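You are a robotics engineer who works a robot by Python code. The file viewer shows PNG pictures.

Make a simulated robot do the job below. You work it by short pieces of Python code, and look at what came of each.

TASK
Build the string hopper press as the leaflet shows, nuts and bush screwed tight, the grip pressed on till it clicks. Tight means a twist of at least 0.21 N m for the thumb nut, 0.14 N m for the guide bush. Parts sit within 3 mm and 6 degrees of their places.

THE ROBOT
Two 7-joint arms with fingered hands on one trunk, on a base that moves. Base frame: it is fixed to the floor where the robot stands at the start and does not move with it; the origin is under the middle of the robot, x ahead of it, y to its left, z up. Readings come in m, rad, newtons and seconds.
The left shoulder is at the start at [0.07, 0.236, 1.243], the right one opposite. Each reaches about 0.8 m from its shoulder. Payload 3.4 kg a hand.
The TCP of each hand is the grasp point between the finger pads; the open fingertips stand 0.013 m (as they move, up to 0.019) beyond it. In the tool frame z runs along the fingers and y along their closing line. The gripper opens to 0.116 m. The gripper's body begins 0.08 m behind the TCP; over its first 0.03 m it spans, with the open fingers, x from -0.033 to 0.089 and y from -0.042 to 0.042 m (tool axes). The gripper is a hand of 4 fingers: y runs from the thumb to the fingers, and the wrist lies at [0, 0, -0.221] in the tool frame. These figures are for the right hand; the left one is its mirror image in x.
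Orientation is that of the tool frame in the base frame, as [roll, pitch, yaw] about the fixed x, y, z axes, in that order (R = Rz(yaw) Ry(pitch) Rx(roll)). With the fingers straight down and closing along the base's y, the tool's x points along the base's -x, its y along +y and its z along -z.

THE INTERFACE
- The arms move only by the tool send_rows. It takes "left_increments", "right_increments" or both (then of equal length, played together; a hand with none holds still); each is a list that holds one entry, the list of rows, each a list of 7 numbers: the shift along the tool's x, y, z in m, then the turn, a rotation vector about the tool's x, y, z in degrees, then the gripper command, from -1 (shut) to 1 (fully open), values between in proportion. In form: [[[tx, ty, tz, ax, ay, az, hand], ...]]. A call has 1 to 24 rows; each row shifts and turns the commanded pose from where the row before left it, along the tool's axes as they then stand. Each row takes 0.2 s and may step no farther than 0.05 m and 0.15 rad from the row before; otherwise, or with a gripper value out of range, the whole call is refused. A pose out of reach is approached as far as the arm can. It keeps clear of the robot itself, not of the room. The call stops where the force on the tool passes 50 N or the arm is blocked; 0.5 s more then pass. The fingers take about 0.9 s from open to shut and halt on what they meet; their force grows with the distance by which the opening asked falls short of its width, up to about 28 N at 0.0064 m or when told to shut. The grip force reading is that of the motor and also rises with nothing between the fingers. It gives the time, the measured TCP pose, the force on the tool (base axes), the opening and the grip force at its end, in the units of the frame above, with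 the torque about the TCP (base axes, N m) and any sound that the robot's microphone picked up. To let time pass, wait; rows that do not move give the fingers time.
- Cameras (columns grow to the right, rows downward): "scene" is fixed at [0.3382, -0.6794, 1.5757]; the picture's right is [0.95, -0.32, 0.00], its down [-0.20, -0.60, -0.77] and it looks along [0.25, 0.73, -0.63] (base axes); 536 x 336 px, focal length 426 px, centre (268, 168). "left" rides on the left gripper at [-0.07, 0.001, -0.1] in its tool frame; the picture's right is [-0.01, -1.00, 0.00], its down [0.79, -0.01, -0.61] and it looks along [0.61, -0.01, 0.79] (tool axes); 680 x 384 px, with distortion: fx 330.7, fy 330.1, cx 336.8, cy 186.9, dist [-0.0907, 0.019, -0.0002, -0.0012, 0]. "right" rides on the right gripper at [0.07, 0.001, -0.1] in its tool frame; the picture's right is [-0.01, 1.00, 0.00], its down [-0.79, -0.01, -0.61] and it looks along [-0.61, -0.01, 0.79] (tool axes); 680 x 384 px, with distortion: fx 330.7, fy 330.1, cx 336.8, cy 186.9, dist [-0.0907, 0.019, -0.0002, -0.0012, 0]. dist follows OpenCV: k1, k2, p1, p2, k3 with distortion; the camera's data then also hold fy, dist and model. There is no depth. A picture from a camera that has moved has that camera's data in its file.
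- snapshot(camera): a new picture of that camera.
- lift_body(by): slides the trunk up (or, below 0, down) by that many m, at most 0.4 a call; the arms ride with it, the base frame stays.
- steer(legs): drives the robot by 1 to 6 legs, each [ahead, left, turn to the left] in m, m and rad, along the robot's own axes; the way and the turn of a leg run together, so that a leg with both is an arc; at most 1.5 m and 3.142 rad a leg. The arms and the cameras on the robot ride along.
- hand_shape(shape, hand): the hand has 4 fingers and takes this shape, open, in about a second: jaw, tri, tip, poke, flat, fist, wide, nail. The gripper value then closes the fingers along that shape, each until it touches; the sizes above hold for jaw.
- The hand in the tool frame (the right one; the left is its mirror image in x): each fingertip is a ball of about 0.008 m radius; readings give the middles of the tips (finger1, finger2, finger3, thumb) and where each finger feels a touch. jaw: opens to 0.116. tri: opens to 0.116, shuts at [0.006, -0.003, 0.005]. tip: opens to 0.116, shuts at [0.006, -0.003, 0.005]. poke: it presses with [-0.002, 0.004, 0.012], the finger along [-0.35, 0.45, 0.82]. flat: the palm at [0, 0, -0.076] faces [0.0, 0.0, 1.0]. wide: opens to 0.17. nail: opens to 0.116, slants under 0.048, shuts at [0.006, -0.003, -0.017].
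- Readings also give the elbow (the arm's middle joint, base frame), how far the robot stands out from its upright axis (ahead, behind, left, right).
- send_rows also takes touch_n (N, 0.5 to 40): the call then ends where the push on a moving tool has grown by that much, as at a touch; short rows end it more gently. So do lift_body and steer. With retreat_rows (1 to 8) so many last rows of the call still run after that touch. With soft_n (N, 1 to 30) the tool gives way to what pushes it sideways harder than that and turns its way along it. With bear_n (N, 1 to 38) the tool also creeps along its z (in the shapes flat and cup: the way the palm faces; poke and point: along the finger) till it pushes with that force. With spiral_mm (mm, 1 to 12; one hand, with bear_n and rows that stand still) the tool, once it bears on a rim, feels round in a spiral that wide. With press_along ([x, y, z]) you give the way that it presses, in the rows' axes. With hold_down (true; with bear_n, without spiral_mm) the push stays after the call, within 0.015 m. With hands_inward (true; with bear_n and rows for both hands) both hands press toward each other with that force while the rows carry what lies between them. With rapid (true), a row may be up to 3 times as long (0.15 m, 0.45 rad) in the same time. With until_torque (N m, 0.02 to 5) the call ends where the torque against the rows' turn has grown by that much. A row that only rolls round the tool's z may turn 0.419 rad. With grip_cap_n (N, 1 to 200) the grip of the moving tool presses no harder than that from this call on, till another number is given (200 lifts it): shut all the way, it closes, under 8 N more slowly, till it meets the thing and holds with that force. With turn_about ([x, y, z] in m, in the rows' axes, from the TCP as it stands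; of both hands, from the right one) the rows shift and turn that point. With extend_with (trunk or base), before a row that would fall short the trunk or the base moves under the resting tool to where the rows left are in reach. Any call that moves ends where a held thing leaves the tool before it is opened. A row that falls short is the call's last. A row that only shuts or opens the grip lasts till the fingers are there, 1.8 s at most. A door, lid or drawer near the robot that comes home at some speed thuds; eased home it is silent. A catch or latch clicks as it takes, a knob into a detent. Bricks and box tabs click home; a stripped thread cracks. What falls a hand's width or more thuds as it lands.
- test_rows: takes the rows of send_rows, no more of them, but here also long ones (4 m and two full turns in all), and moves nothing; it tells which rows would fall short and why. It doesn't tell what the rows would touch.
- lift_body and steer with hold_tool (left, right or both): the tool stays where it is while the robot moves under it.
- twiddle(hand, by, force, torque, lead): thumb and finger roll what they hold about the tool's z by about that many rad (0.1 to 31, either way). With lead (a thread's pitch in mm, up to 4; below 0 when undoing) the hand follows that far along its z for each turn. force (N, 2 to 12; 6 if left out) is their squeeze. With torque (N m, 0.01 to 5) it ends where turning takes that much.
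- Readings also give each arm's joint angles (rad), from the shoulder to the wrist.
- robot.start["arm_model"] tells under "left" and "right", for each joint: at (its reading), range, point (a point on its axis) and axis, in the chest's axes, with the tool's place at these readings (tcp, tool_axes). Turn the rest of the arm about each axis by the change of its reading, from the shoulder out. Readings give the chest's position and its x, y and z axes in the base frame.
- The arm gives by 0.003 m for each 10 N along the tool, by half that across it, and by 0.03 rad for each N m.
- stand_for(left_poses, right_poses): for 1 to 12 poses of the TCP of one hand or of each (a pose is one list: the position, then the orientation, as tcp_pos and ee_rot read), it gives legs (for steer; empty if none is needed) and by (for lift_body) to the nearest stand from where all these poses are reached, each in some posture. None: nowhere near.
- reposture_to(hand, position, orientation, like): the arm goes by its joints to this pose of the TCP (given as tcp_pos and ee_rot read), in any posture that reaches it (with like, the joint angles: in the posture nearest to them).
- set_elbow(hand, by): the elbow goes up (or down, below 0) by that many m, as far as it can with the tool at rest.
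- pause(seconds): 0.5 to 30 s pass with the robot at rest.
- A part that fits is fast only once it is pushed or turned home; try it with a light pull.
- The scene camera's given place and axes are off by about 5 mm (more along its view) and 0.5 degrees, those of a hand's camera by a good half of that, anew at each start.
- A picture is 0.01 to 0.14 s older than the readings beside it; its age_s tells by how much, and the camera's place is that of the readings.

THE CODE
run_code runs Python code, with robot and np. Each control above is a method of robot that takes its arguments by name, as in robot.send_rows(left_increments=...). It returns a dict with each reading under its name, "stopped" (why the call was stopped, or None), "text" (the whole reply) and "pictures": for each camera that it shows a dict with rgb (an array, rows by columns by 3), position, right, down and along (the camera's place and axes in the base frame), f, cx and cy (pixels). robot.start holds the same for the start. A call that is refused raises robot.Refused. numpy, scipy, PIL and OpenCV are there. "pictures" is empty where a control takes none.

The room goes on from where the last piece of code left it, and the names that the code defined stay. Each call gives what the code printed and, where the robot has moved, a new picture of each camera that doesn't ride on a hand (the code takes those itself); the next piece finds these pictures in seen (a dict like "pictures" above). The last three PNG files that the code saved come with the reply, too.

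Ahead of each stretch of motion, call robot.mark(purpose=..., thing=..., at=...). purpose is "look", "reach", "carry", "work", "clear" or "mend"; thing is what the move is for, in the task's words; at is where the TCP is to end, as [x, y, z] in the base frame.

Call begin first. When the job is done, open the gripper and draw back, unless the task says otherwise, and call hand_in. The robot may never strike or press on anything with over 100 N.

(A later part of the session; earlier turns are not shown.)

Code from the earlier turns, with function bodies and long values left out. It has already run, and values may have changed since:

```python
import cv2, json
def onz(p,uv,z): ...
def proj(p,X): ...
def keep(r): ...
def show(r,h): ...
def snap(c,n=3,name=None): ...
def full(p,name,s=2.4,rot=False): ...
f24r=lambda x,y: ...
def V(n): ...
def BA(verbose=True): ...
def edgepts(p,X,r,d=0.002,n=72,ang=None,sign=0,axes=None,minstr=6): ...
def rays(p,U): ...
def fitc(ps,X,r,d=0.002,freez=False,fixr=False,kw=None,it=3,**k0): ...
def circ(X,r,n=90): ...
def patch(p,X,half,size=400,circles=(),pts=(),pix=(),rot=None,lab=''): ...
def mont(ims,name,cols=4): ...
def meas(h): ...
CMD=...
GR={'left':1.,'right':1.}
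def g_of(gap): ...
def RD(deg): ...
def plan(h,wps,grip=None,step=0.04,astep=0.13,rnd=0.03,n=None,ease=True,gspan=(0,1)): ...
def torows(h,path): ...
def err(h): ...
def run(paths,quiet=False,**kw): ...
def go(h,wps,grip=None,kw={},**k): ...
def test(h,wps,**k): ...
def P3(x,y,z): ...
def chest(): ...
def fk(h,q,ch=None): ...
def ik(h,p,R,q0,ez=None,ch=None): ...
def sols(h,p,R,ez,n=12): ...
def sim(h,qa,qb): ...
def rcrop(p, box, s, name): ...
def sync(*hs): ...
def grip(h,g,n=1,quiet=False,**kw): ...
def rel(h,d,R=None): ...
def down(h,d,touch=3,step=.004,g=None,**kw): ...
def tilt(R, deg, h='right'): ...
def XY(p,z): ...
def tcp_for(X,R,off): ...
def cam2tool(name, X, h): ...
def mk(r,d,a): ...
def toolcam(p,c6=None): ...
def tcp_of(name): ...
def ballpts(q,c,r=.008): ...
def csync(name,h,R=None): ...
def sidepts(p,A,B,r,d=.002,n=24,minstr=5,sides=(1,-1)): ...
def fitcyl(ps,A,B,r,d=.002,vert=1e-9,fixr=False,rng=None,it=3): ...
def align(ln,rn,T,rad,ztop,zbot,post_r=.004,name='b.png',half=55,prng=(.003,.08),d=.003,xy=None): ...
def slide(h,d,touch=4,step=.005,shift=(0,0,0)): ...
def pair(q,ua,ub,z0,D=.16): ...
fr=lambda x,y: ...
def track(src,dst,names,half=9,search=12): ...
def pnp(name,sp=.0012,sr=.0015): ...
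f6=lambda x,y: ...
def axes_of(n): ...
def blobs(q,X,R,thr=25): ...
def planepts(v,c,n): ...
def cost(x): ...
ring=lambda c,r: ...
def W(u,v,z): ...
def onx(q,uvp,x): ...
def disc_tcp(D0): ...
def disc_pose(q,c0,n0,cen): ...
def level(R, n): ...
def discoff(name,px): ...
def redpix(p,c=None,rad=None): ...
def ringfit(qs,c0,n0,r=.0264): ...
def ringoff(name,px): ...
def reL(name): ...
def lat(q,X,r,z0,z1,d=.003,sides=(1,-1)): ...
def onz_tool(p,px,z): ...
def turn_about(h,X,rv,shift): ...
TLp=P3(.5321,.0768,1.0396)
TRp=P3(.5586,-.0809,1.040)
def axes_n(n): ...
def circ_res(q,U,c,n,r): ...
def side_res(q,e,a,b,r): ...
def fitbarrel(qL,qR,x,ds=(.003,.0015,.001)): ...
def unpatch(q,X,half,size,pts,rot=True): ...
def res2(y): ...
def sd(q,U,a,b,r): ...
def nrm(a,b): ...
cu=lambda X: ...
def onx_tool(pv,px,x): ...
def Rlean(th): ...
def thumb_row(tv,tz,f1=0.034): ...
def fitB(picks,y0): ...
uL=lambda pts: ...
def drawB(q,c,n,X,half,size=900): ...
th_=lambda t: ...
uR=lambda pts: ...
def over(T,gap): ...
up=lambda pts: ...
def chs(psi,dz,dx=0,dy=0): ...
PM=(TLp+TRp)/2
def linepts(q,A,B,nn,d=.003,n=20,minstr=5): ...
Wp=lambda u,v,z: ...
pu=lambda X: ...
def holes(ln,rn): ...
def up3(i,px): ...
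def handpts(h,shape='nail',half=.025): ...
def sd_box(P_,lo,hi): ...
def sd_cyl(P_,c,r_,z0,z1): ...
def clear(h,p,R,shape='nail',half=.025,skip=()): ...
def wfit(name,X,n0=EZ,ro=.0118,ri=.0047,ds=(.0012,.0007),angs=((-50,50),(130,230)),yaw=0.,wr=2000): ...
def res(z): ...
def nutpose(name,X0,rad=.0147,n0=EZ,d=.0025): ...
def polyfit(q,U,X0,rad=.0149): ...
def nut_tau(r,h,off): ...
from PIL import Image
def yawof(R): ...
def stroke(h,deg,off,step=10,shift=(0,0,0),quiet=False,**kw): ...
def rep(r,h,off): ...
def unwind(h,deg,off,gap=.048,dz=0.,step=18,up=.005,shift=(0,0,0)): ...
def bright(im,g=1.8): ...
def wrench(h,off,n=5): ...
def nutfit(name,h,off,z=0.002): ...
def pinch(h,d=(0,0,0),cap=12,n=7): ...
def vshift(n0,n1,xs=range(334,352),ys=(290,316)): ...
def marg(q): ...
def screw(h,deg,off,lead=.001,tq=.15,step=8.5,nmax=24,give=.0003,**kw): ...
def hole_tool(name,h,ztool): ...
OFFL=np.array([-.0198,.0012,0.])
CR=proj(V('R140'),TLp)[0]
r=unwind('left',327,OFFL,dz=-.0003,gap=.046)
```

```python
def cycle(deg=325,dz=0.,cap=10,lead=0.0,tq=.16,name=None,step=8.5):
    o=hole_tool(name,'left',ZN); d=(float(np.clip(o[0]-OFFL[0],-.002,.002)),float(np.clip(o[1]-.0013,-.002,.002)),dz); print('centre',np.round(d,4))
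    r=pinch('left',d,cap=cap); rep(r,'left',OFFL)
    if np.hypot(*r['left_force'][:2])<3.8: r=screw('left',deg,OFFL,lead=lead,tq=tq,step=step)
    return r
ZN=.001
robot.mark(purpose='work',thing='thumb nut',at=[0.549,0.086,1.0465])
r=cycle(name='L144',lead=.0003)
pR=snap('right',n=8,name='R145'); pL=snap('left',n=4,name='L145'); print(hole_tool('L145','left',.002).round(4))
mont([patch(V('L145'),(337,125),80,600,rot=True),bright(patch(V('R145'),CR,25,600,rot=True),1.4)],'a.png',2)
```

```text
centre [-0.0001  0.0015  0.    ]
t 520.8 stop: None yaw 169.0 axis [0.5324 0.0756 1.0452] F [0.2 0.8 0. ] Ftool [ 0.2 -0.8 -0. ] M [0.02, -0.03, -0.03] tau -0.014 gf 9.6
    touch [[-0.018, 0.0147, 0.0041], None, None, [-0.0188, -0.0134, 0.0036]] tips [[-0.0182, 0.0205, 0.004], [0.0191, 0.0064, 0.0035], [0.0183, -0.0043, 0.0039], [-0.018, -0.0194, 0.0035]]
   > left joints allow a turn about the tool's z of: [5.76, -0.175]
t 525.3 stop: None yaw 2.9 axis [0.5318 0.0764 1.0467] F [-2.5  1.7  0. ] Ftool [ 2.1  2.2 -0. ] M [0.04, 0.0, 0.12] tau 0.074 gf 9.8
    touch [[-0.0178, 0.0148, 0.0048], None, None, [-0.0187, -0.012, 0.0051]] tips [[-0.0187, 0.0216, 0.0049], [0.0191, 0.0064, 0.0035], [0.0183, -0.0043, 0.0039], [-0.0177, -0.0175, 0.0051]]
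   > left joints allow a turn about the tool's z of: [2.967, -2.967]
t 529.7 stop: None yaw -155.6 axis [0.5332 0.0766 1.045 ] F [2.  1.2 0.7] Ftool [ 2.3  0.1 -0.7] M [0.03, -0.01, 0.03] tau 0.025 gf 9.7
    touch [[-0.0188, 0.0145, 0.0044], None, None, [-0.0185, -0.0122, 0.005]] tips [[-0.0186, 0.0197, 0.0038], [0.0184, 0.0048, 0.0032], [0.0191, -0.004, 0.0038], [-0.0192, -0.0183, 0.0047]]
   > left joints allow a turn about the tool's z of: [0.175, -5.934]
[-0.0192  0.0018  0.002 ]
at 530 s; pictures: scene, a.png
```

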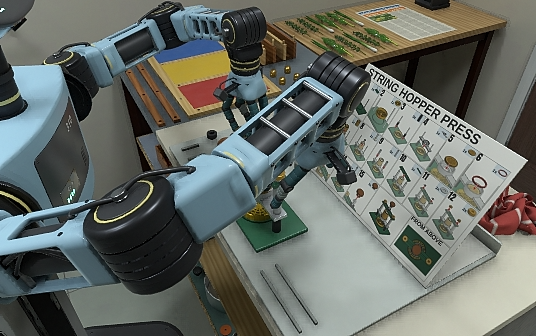

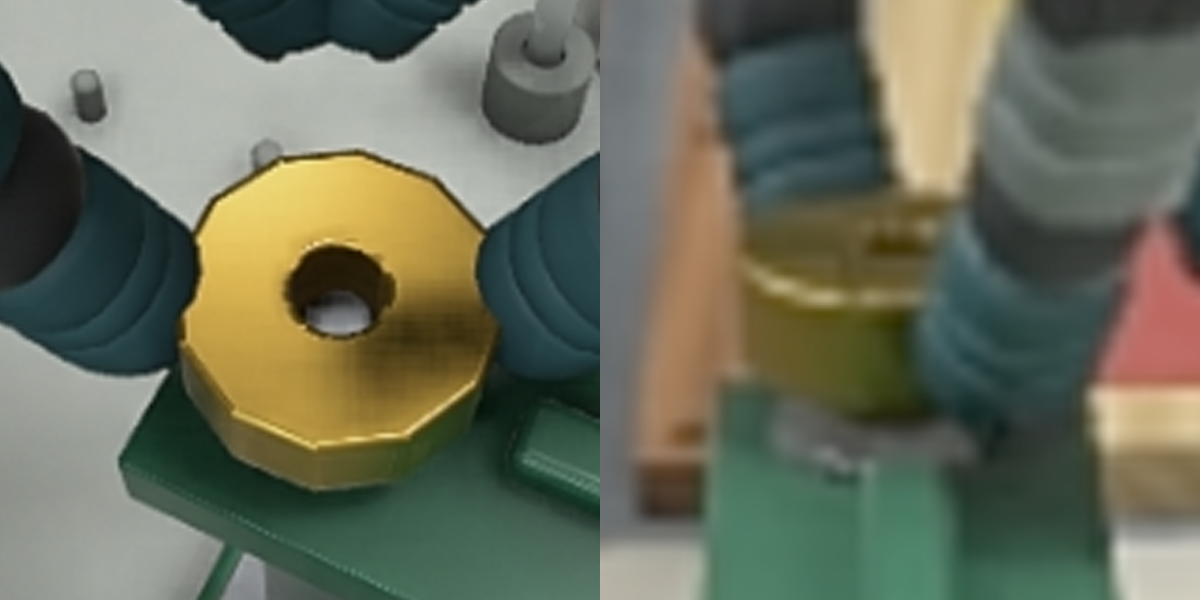

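```python
robot.mark(purpose='work',thing='thumb nut',at=[0.549,0.086,1.046])
r=unwind('left',325,OFFL,dz=.0003,gap=.046)
pR=snap('right',n=8,name='R146'); pL=snap('left',n=4,name='L146'); ZN=.001; print(hole_tool('L146','left',ZN).round(4),tcp_of('L146')[0])
r=cycle(name='L146',lead=0.)
pR=snap('right',n=8,name='R147'); pL=snap('left',n=4,name='L147'); print(hole_tool('L147','left',.002).round(4))
mont([patch(V('L146'),(337,125),80,500,rot=True),bright(patch(V('R146'),CR,25,500,rot=True),1.4),patch(V('L147'),(337,125),80,500,rot=True),bright(patch(V('R147'),CR,25,500,rot=True),1.4)],'a.png',2)
```

```text
t 535.4 stop: None yaw 169.6 axis [0.5311 0.075  1.0454] F [0.1 0.  0.1] Ftool [ 0.1 -0.  -0.1] M [0.0, 0.01, 0.0] tau -0.000 gf 0.1
    touch None tips [[-0.0188, 0.0326, 0.0053], [0.0184, 0.0307, 0.0056], [0.0187, -0.031, 0.0047], [-0.0191, -0.0314, 0.0049]]
   > left joints allow a turn about the tool's z of: [5.76, -0.175]
   q [2.082, 0.789, -1.813, 1.827, -1.196, 1.604, 2.793]
[-0.0189  0.0012  0.001 ] [0.5503 0.0766 1.0479]
centre [ 0.0009 -0.0001  0.    ]
t 538.6 stop: None yaw 169.5 axis [0.5321 0.0756 1.046 ] F [-1.7 -1.5  0.1] Ftool [-1.7  1.5 -0.1] M [-0.03, 0.01, 0.0] tau -0.028 gf 10.3
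    touch [[-0.0178, 0.0153, 0.005], None, None, [-0.0196, -0.0135, 0.0039]] tips [[-0.0195, 0.0208, 0.0046], [0.0199, 0.0086, 0.0006], [0.0191, -0.0078, 0.0011], [-0.0187, -0.0178, 0.0042]]
   > left joints allow a turn about the tool's z of: [5.76, -0.175]
t 543.0 stop: None yaw 2.9 axis [0.5329 0.0771 1.0458] F [-0.7  0.4  0.2] Ftool [ 0.6  0.5 -0.2] M [-0.02, 0.01, 0.06] tau 0.049 gf 9.8
    touch [[-0.018, 0.0156, 0.0055], None, None, [-0.0189, -0.0139, 0.0038]] tips [[-0.019, 0.0199, 0.0047], [0.0199, 0.0086, 0.0006], [0.0191, -0.0078, 0.0011], [-0.0187, -0.0178, 0.0042]]
   > left joints allow a turn about the tool's z of: [2.967, -2.967]
t 547.9 stop: None yaw -155.2 axis [0.5333 0.0757 1.0455] F [ 2.1 -0.9 -0.3] Ftool [1.2 1.9 0.3] M [-0.02, -0.06, 0.03] tau -0.010 gf 9.8
    touch [[-0.0182, 0.0148, 0.0045], None, None, [-0.0192, -0.0123, 0.0047]] tips [[-0.019, 0.0199, 0.0047], [0.0199, 0.0086, 0.0006], [0.0191, -0.0078, 0.0011], [-0.0195, -0.0166, 0.0055]]
   > left joints allow a turn about the tool's z of: [0.175, -5.934]
[-0.0201  0.0013  0.002 ]
at 548 s; pictures: scene, a.png
```

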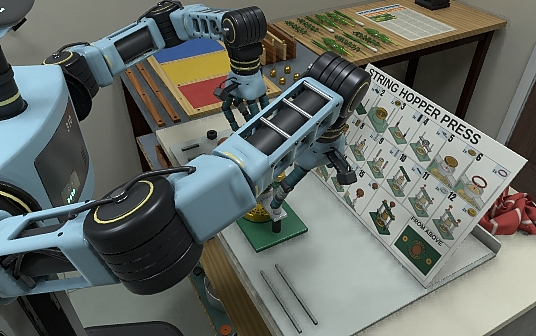

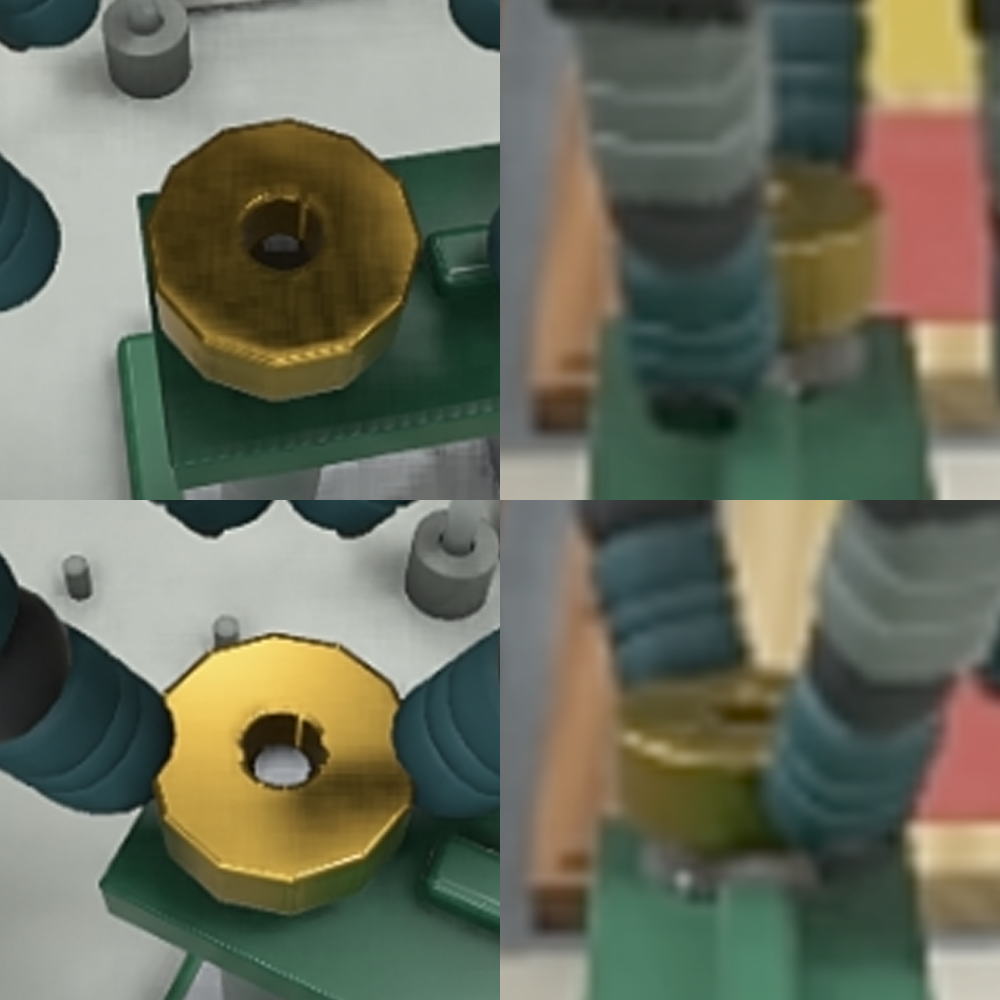

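```python
robot.mark(purpose='work',thing='thumb nut',at=[0.549,0.086,1.046])
r=unwind('left',325,OFFL,dz=0.,gap=.046)
pR=snap('right',n=8,name='R148'); pL=snap('left',n=4,name='L148'); ZN=.002; print(hole_tool('L148','left',ZN).round(4),tcp_of('L148')[0])
r=cycle(name='L148',lead=0.,cap=9)
pR=snap('right',n=8,name='R149'); pL=snap('left',n=4,name='L149'); print(hole_tool('L149','left',.003).round(4))
mont([patch(V('L148'),(337,125),80,500,rot=True),bright(patch(V('R148'),CR,25,500,rot=True),1.4),patch(V('L149'),(337,125),80,500,rot=True),bright(patch(V('R149'),CR,25,500,rot=True),1.4)],'a.png',2)
```

```text
t 554.3 stop: None yaw 169.8 axis [0.5335 0.0768 1.0459] F [-0.5 -0.8  0.5] Ftool [-0.5  0.8 -0.5] M [-0.04, 0.03, 0.0] tau -0.015 gf 0.0
    touch None tips [[-0.0185, 0.0308, 0.0052], [0.0196, 0.0312, 0.0041], [0.0186, -0.0303, 0.0031], [-0.0181, -0.0304, 0.004]]
   > left joints allow a turn about the tool's z of: [5.76, -0.175]
   q [2.103, 0.787, -1.831, 1.82, -1.185, 1.597, 2.786]
[-0.0209  0.0017  0.002 ] [0.5539 0.0783 1.0486]
centre [-0.0011  0.0004  0.    ]
t 556.6 stop: None yaw 169.7 axis [0.5317 0.0779 1.0457] F [-0.4 -0.5  0.1] Ftool [-0.4  0.5 -0.1] M [0.01, 0.01, -0.04] tau -0.050 gf 9.5
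    touch [[-0.0186, 0.0159, 0.0055], None, None, [-0.0203, -0.0132, 0.0037]] tips [[-0.0194, 0.0205, 0.0059], [0.0196, 0.0028, 0.0026], [0.0197, -0.0085, 0.0028], [-0.0195, -0.0177, 0.0044]]
   > left joints allow a turn about the tool's z of: [5.76, -0.175]
t 561.2 stop: None yaw 2.9 axis [0.5329 0.0776 1.0448] F [ 1.8  1.7 -0.1] Ftool [-2.1  1.3  0.1] M [0.05, 0.06, 0.02] tau -0.003 gf 9.0
    touch [[-0.0183, 0.0143, 0.0049], None, None, [-0.019, -0.0125, 0.0039]] tips [[-0.019, 0.0191, 0.0058], [0.0183, 0.0023, 0.0018], [0.0185, -0.007, 0.0029], [-0.0195, -0.0189, 0.004]]
   > left joints allow a turn about the tool's z of: [2.967, -2.967]
t 565.5 stop: None yaw -155.0 axis [0.532  0.0762 1.0453] F [ 1.1 -1.5  0.4] Ftool [ 0.   1.9 -0.4] M [-0.01, -0.04, 0.13] tau 0.093 gf 8.6
    touch [[-0.0192, 0.0141, 0.0052], None, None, [-0.0195, -0.0118, 0.0044]] tips [[-0.0187, 0.0195, 0.0049], [0.0183, 0.0023, 0.0018], [0.0185, -0.007, 0.0029], [-0.0191, -0.0183, 0.0036]]
   > left joints allow a turn about the tool's z of: [0.175, -5.934]
[-0.0193  0.0025  0.003 ]
at 566 s; pictures: scene, a.png
```

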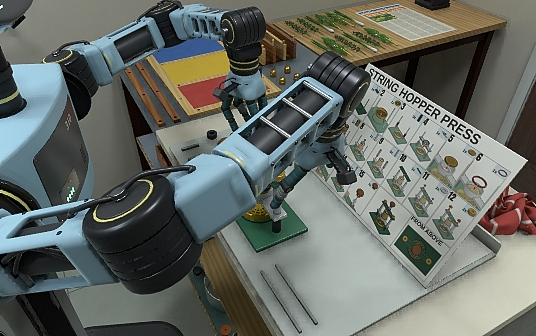

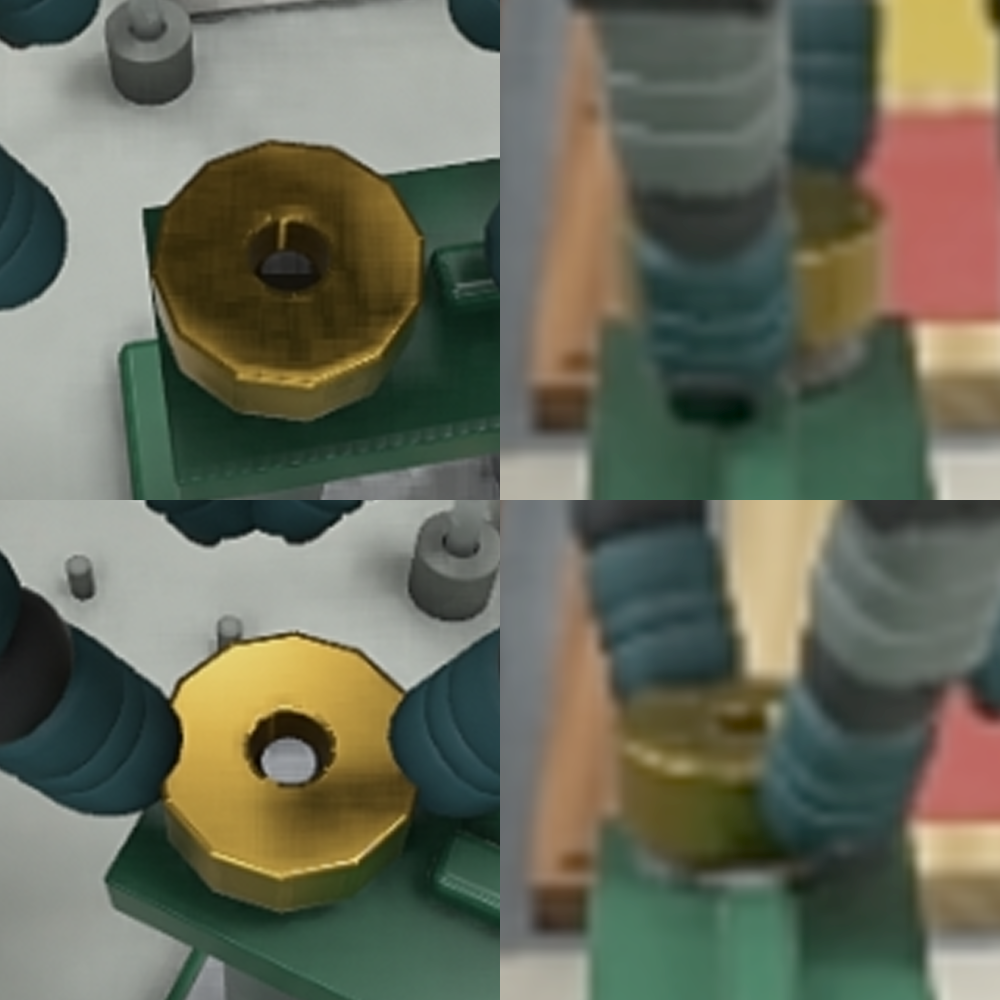

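```python
robot.mark(purpose='work',thing='thumb nut',at=[0.549,0.086,1.043])
r=unwind('left',129,OFFL,dz=0.,gap=.040,up=0.)
pR=snap('right',n=8,name='R150'); pL=snap('left',n=4,name='L150'); ZN=.003; print(hole_tool('L150','left',ZN).round(4),tcp_of('L150')[0])
r=cycle(deg=129,dz=.0024,name='L150',lead=0.0008,cap=22,tq=.31,step=5.5)
F,M,t1=wrench('left',OFFL,2)
pR=snap('right',n=8,name='R151'); pL=snap('left',n=4,name='L151'); print(hole_tool('L151','left',.001).round(4))
mont([patch(V('L150'),(337,125),80,500,rot=True),bright(patch(V('R150'),CR,25,500,rot=True),1.4),patch(V('L151'),(337,125),80,500,rot=True),bright(patch(V('R151'),CR,25,500,rot=True),1.4)],'a.png',2)
```

```text
t 569.1 stop: None yaw -25.9 axis [0.5304 0.0766 1.0472] F [ 0.5  0.6 -0.3] Ftool [-0.3  0.7  0.3] M [-0.02, -0.02, 0.03] tau 0.016 gf 0.1
    touch None tips [[-0.0188, 0.028, 0.0044], [0.0189, 0.0269, 0.0043], [0.018, -0.0279, 0.0039], [-0.0176, -0.0278, 0.0041]]
   > left joints allow a turn about the tool's z of: [2.443, -3.491]
   q [1.874, 0.859, -1.513, 1.981, -1.272, 1.752, -0.468]
[-0.0212  0.0025  0.003 ] [0.5119 0.0796 1.0478]
centre [-0.0014  0.0012  0.0024]
t 571.3 stop: None yaw -25.9 axis [0.5328 0.0774 1.0434] F [0.5 0.5 0.1] Ftool [-0.3  0.6 -0.1] M [0.01, 0.0, 0.11] tau 0.098 gf 21.7
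    touch [[-0.0188, 0.0153, 0.004], None, None, [-0.0183, -0.0143, 0.0035]] tips [[-0.0193, 0.02, 0.0037], [0.0192, 0.0056, 0.0015], [0.0187, -0.0048, 0.0021], [-0.0184, -0.0189, 0.0035]]
   > left joints allow a turn about the tool's z of: [2.443, -3.491]
t 578.3 stop: None yaw -155.6 axis [0.5344 0.0801 1.0467] F [5.9 6.8 5.9] Ftool [ 8.7 -2.3 -5.9] M [-0.01, 0.13, -0.07] tau -0.035 gf 10.3
    touch [[-0.0235, -0.0038, 0.0051], None, None, [-0.0231, -0.0091, 0.0055]] tips [[-0.0191, -0.003, -0.0008], [0.0193, 0.0072, 0.0047], [0.0189, -0.007, 0.005], [-0.0179, -0.0126, 0.0049]]
   > left joints allow a turn about the tool's z of: [0.175, -5.934]
halt
F [5.5  6.26 5.54] Ftool [ 8.06 -2.05 -5.57] M [-0.035  0.12  -0.065] Mz [-0.06, -0.07] tau -0.034
[-0.0202  0.0026  0.001 ]
at 579 s; pictures: scene, a.png
```

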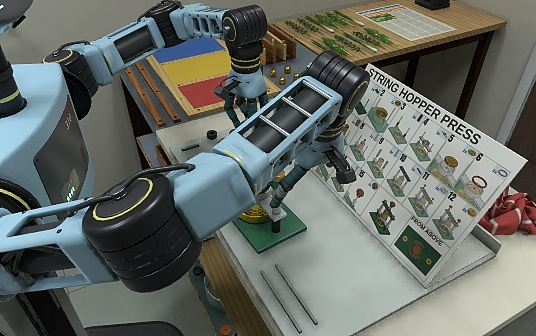

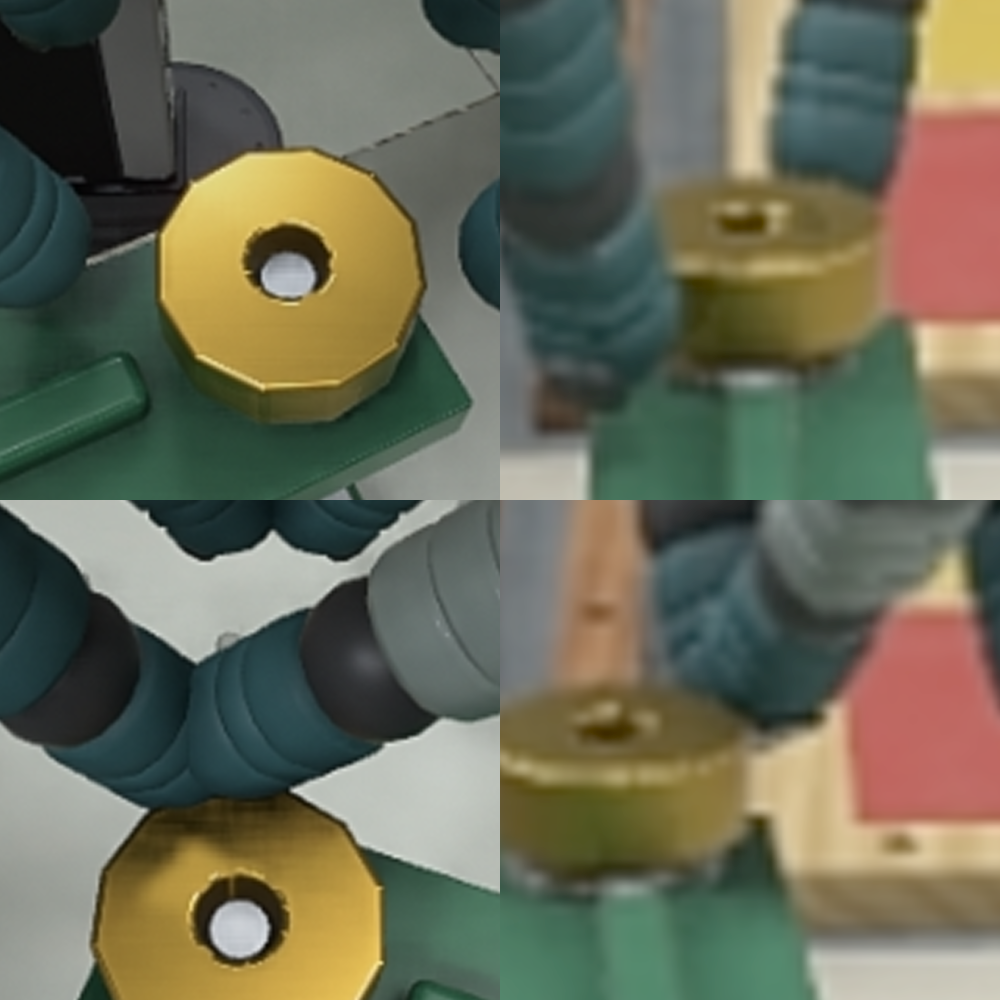

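```python
pR=snap('right',n=6,name='R151'); pS=snap('scene',n=6,name='S151')
a=V('R150')['rgb']; b=pR['rgb']
Image.fromarray(np.hstack([cv2.resize(x[::-1,::-1][30:384,200:500],None,fx=2.6,fy=2.6,interpolation=cv2.INTER_CUBIC) for x in (a,b)])).save('a.png')
full(V('L151'),'b.png',2,True)
a=V('S111')['rgb']; b=pS['rgb']
Image.fromarray(np.hstack([cv2.resize(x[110:270,190:340],None,fx=5,fy=5,interpolation=cv2.INTER_CUBIC) for x in (a,b)])).save('c.png')
```

```text
at 579 s; pictures: a.png, b.png, c.png
```

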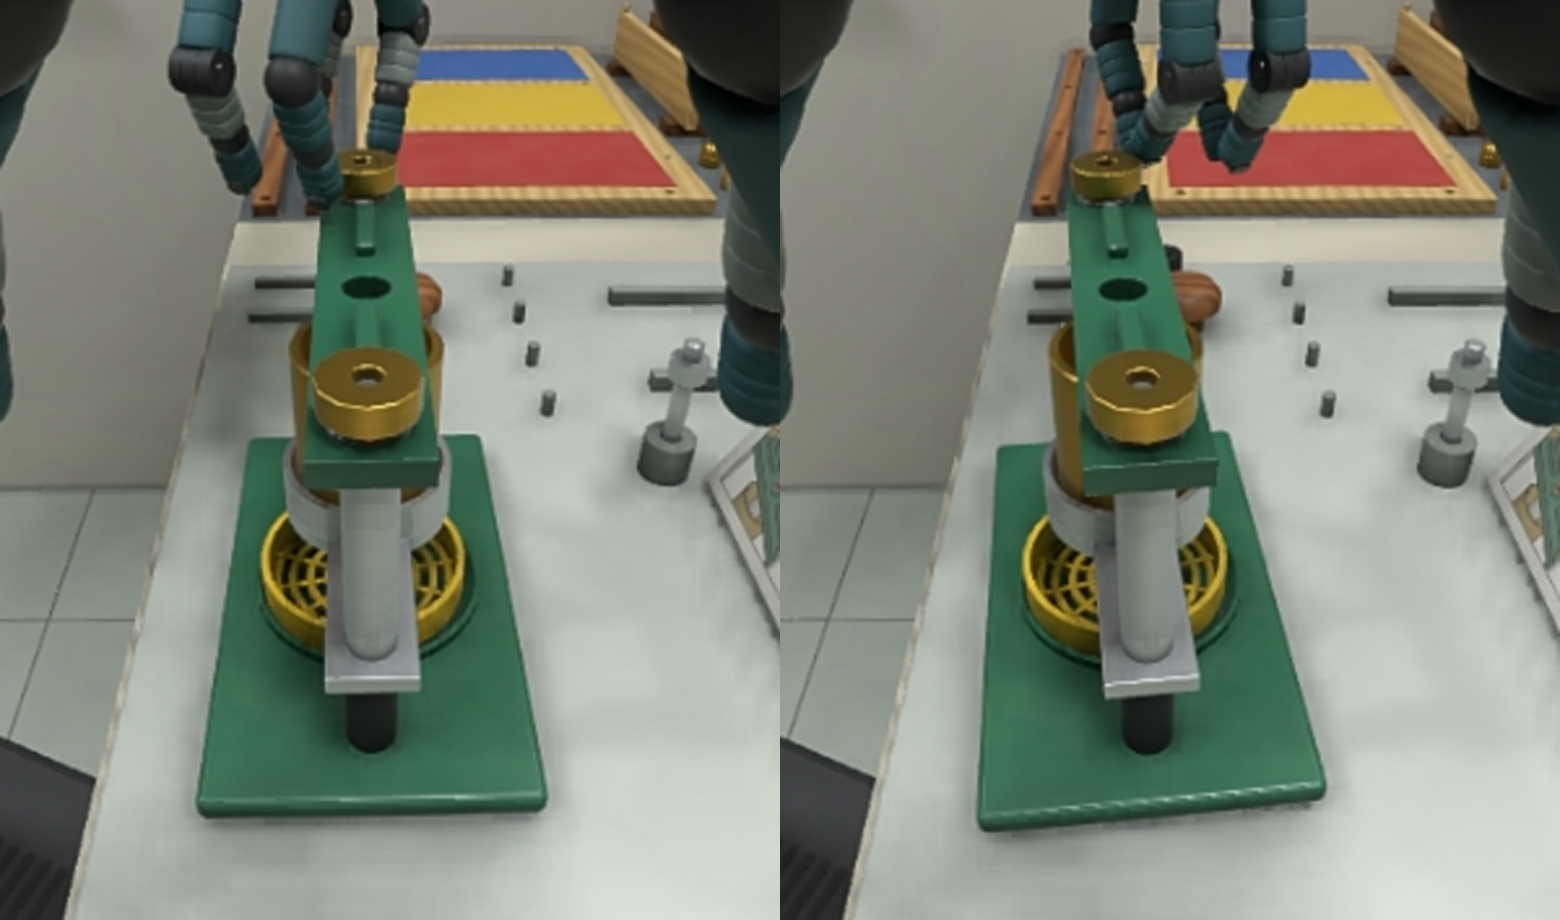

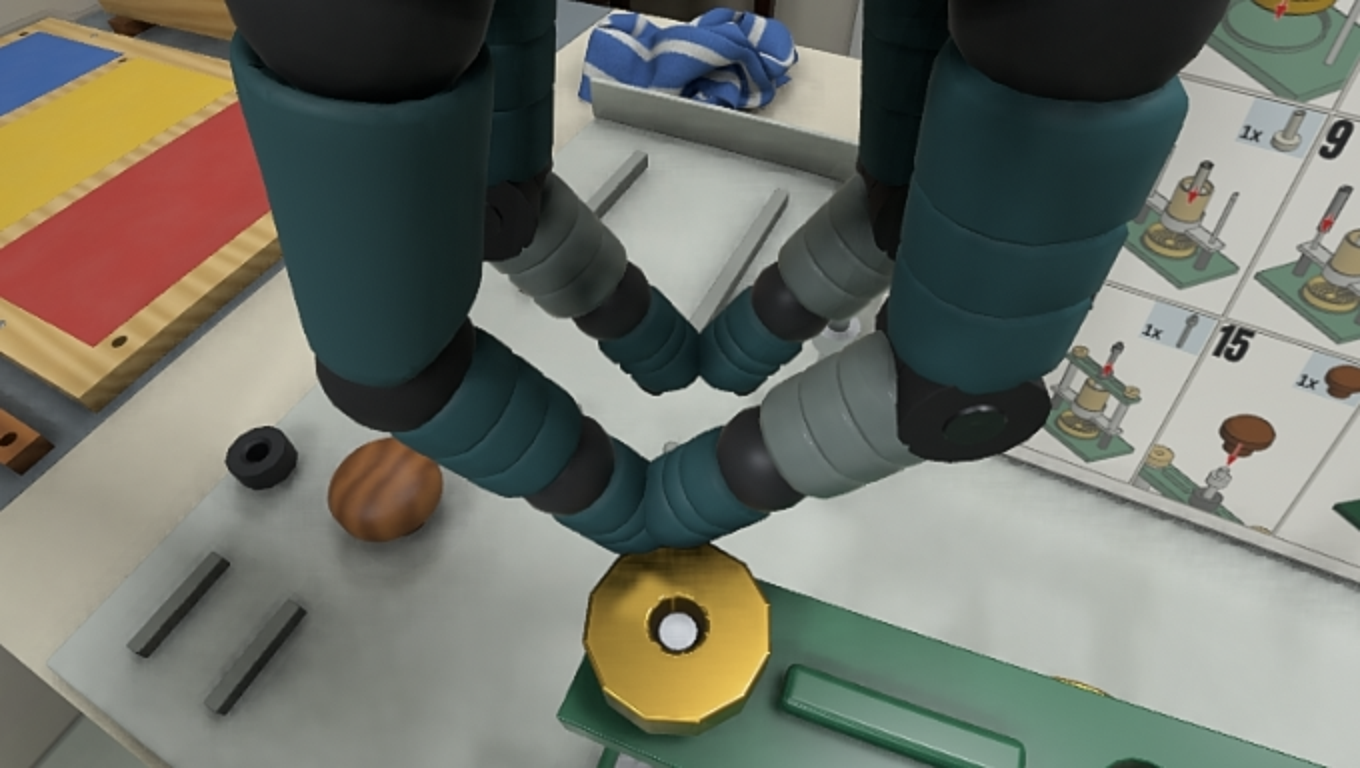

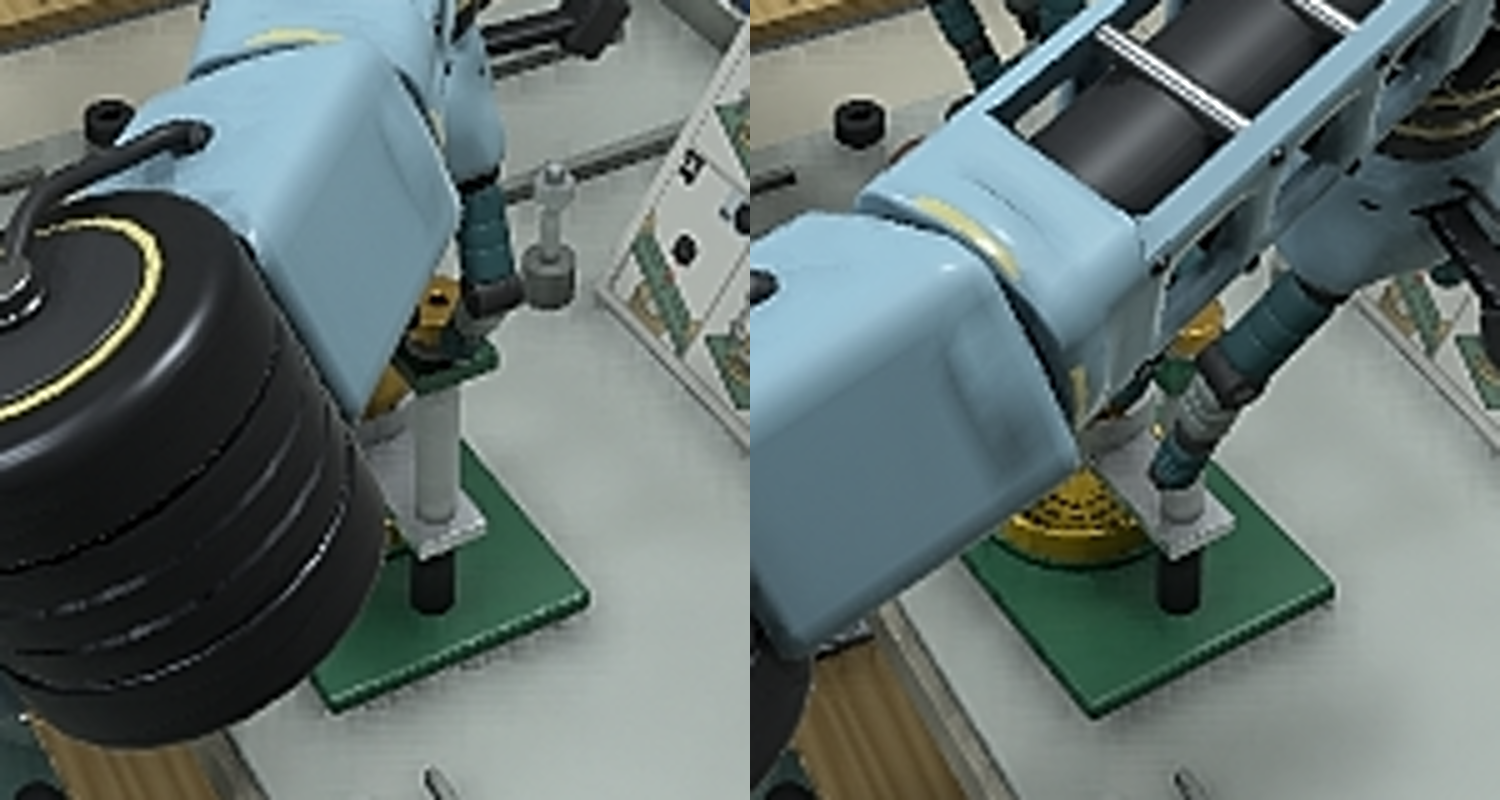

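```python
robot.mark(purpose='mend',thing='thumb nut',at=[0.556,0.095,1.055])
rows=[[.0015,0,-.001,0,0,0,-1]]*2+[[.0015,0,-.002,0,0,0,-1]]*2
r=robot.send_rows(left_increments=[rows]); keep(r); sync('left'); rep(r,'left',OFFL)
g=g_of(.046)
if np.linalg.norm(r['left_force'])<2.5:
    r=robot.send_rows(left_increments=[[[0,0,0,0,0,0,g]]]); keep(r); GR['left']=g; sync('left'); rep(r,'left',OFFL)
pR=snap('right',n=8,name='R152'); pL=snap('left',n=6,name='L152')
a=V('R151')['rgb']; b=pR['rgb']
Image.fromarray(np.hstack([cv2.resize(x[::-1,::-1][30:384,200:500],None,fx=2.6,fy=2.6,interpolation=cv2.INTER_CUBIC) for x in (a,b)])).save('a.png')
full(V('L152'),'b.png',2,True)
```

```text
t 580.9 stop: stopped in row 4 (left hand): the held thing left the tool; the commanded pose is now the measured one yaw -155.2 axis [0.5378 0.0803 1.0495] F [ 0.4  0.  -0.2] Ftool [0.3 0.2 0.2] M [0.01, -0.01, -0.05] tau -0.055 gf 21.9
    touch None tips [[-0.0189, -0.0002, 0.0022], [0.019, 0.0048, 0.0043], [0.0195, -0.0053, 0.0038], [-0.0177, -0.0082, 0.0031]]
   > left joints allow a turn about the tool's z of: [0.175, -5.934]
   > stopped in row 4 (left hand): the held thing left the tool; the commanded pose is now the measured one
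t 581.9 stop: None yaw -155.0 axis [0.5379 0.0803 1.0494] F [ 0.6 -0.4 -0.1] Ftool [0.3 0.7 0.1] M [-0.02, 0.03, 0.0] tau -0.014 gf 0.1
    touch None tips [[-0.0191, 0.0309, 0.0056], [0.0184, 0.0303, 0.0041], [0.019, -0.0312, 0.0041], [-0.0184, -0.0308, 0.0056]]
   > left joints allow a turn about the tool's z of: [0.175, -5.934]
at 582 s; pictures: scene, a.png, b.png
```

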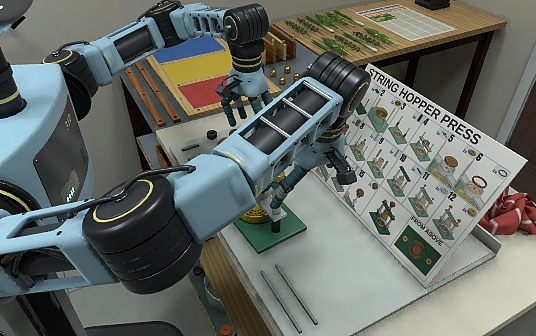

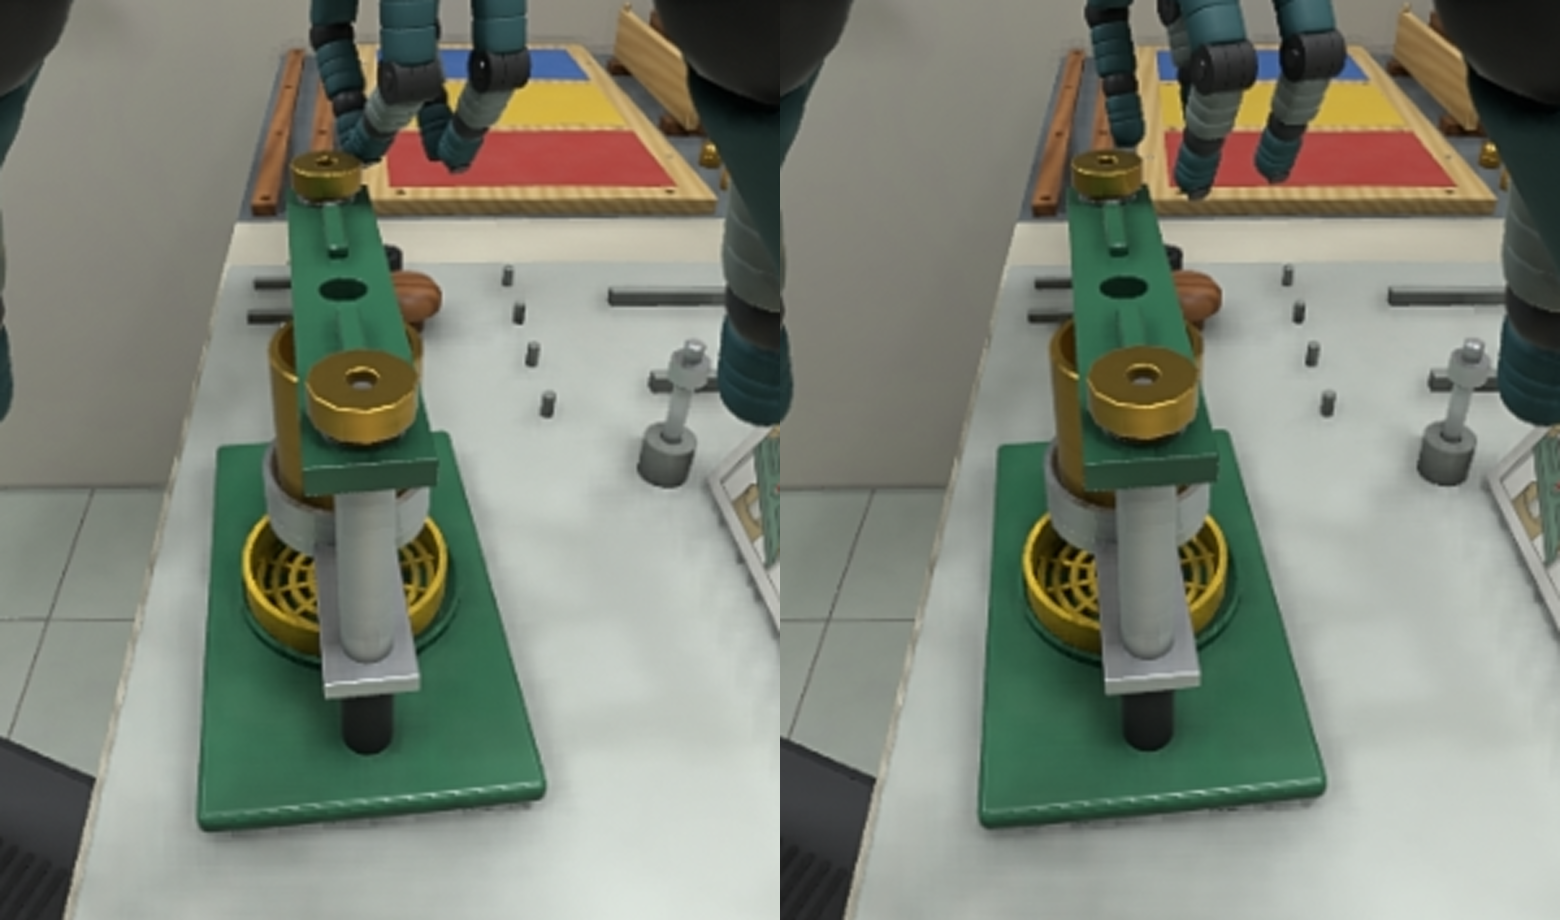

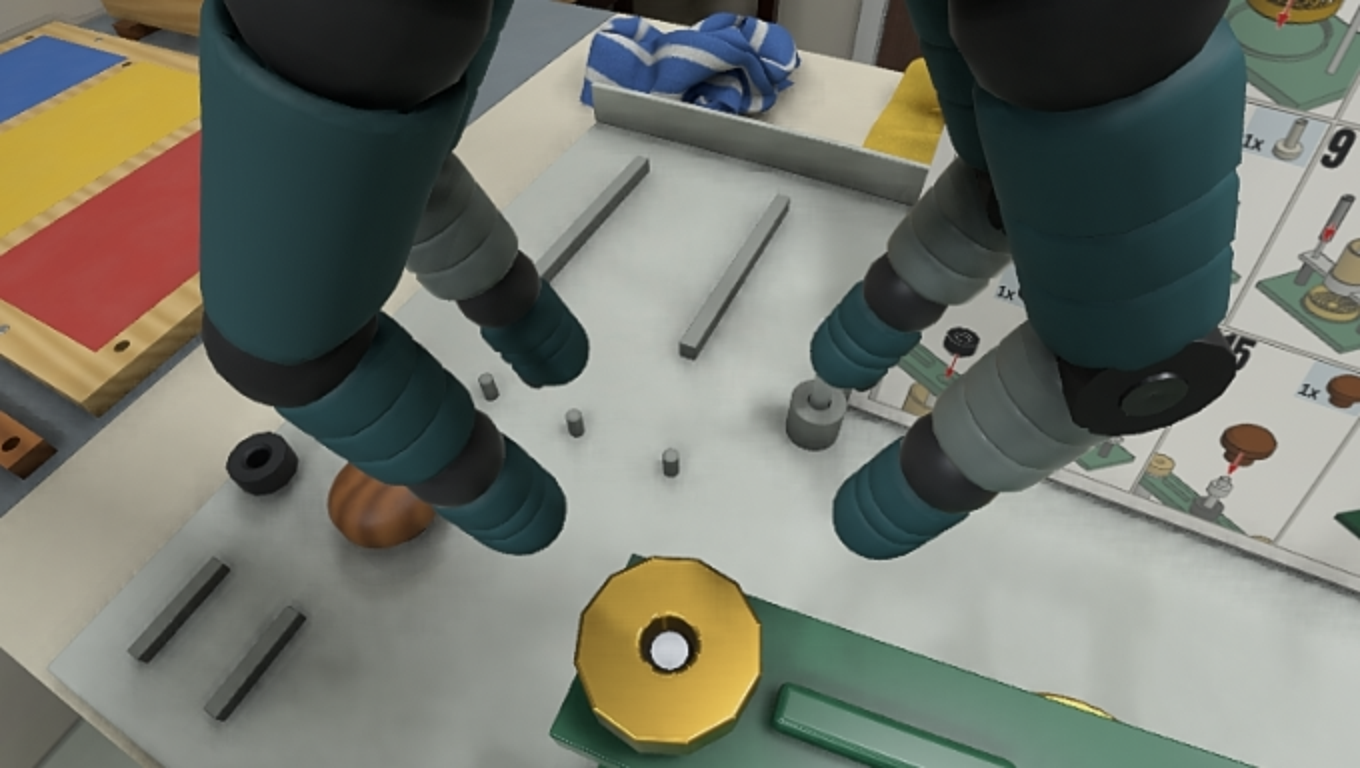

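```python
q=V('L152'); qr=V('R152')
g0=onz(q,(680-669/2,384-643/2),1.0435); print(g0)
x,E,e=fitc(q,XY(g0,1.0435),.0145,d=.002,fixr=True,n=96); x,E,e=fitc(q,x[:3],.0145,d=.001,fixr=True,freez=True,n=96); print('nutL',x.round(4),e,cam2tool('L152',x[:3],'left').round(4))
x1,E1,e=fitc(q,XY(g0,1.0435),.0145,d=.0015,n=96); print('nutL fixed z',x1.round(4),e,cam2tool('L152',x1[:3],'left').round(4))
print('R lat',lat(qr,x1[:3],.0145,1.035,1.042,d=.002))
xr,Er,e=fitc(qr,XY(TRp,1.0435),.0145,d=.003,n=96); xr,Er,e=fitc(qr,xr[:3],.0145,d=.001,n=96); print('nutR',xr.round(4),e)
xr0,Er0,e=fitc(V('R150'),XY(TRp,1.0435),.0145,d=.002,n=96); print('nutR before',xr0.round(4),e)
mid=(x1[:3]+xr[:3])/2
hb,Eh,e=fitc(qr,XY(mid,1.0268),.0088,d=.002,n=72); print('hole',hb.round(4),e,'mid',mid.round(4))
d=x1[:2]-xr[:2]; print('len',np.linalg.norm(d),'yaw',np.degrees(np.arctan2(d[1],d[0]))-90)
mont([patch(q,x1[:3],70,500,circles=[x1]),patch(qr,xr[:3],40,500,circles=[xr]),patch(qr,hb[:3],40,500,circles=[hb,x1])],'a.png',3)
```

```text
[0.5187 0.0745 1.0435]
nutL [0.5185 0.0743 1.0441 0.0145] 0.49106160183798664 [-0.0402 -0.0045  0.0065]
nutL fixed z [0.5186 0.0744 1.0435 0.0146] 0.5078614645543406 [-0.0401 -0.0045  0.0071]
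R lat (np.float64(-0.35), np.float64(14.89), array([-0.98, -0.2 ,  0.  ]))
nutR [ 0.5585 -0.0809  1.0435  0.014 ] 0.2844037661726914
nutR before [ 0.5591 -0.0817  1.0435  0.014 ] 0.23163312764119204
hole [ 0.5395 -0.0031  1.0268  0.0085] 0.13616229782505263 mid [ 0.5386 -0.0032  1.0435]
len 0.16038864533249833 yaw 14.404440122956458
at 582 s; pictures: a.png
```

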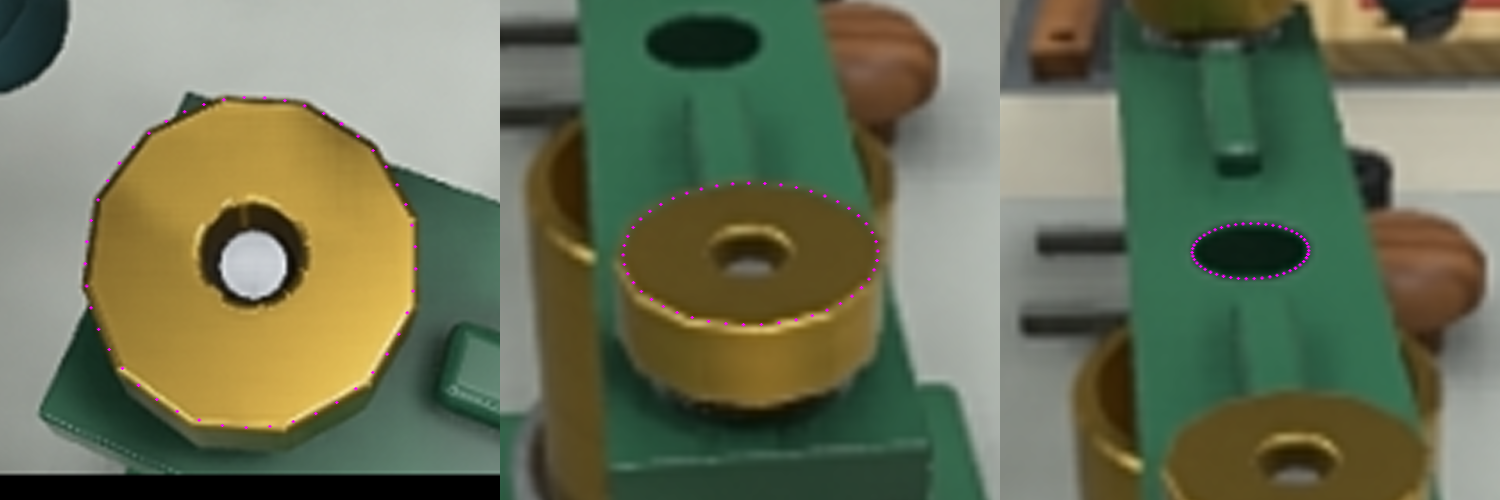

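```python
TLp0,TRp0,PM0=TLp.copy(),TRp.copy(),PM.copy()
TLp=P3(.5186,.0744,1.0396); TRp=P3(.5585,-.0809,1.040); PM=P3(.5388,-.0032,1.04); DP=4.8
OFFL=np.array([-.0188,.0009,0.])
csync('L152','left'); p,R=meas('left'); CMD['left']=(p,R)
Xn=p+R@np.array([-.0401,-.0045,.0068]); print(Xn)
wps=[(tcp_for(XY(Xn,Xn[2]+.004),RD(y),OFFL),RD(y)) for y in (-145,-125,-105,-85)]+[(tcp_for(XY(Xn,Xn[2]+.002),RD(-65),OFFL),RD(-65))]
robot.mark(purpose='mend',thing='thumb nut',at=list(map(float,wps[-1][0])))
r=go('left',wps,grip=g_of(.044),step=.012,rnd=.005)
pR=snap('right',n=8,name='R153'); pL=snap('left',n=6,name='L153')
q=V('L153'); x,E,e=fitc(q,XY(TLp,1.0438),.0145,d=.002,fixr=True,n=96); x,E,e=fitc(q,x[:3],.0145,d=.001,fixr=True,freez=True,n=96); print('nutL',x.round(4),e,cam2tool('L153',x[:3],'left').round(4), tcp_of('L153')[0])
CR=proj(V('R152'),TLp)[0]
mont([patch(q,(337,125),80,600,rot=True,circles=[x]),bright(patch(V('R153'),CR,25,600,rot=True),1.4)],'a.png',2)
```

```text
[0.518  0.0734 1.0426]
t 585.3 stop: None | left pos [0.5073, 0.0874, 1.0444] rot [-3.139, -0.003, 2.168] F [-0.3, -0.3, -0.1] M [0.01, 0.0, -0.01] gap 0.0445 gf 0.0 q [1.796, 0.89, -1.442, 2.021, -1.306, 1.78, -1.141]
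   > left joints allow a turn about the tool's z of: [1.92, -4.189]
   err mm,mrad [ 0.8 -0.9 -0.2] [ 1.   3.8 -8.4]
nutL [0.5182 0.0739 1.044  0.0145] 0.43203439625816087 [-0.018   0.0016  0.0014] [0.5067 0.0879 1.0454]
at 585 s; pictures: scene, a.png
```

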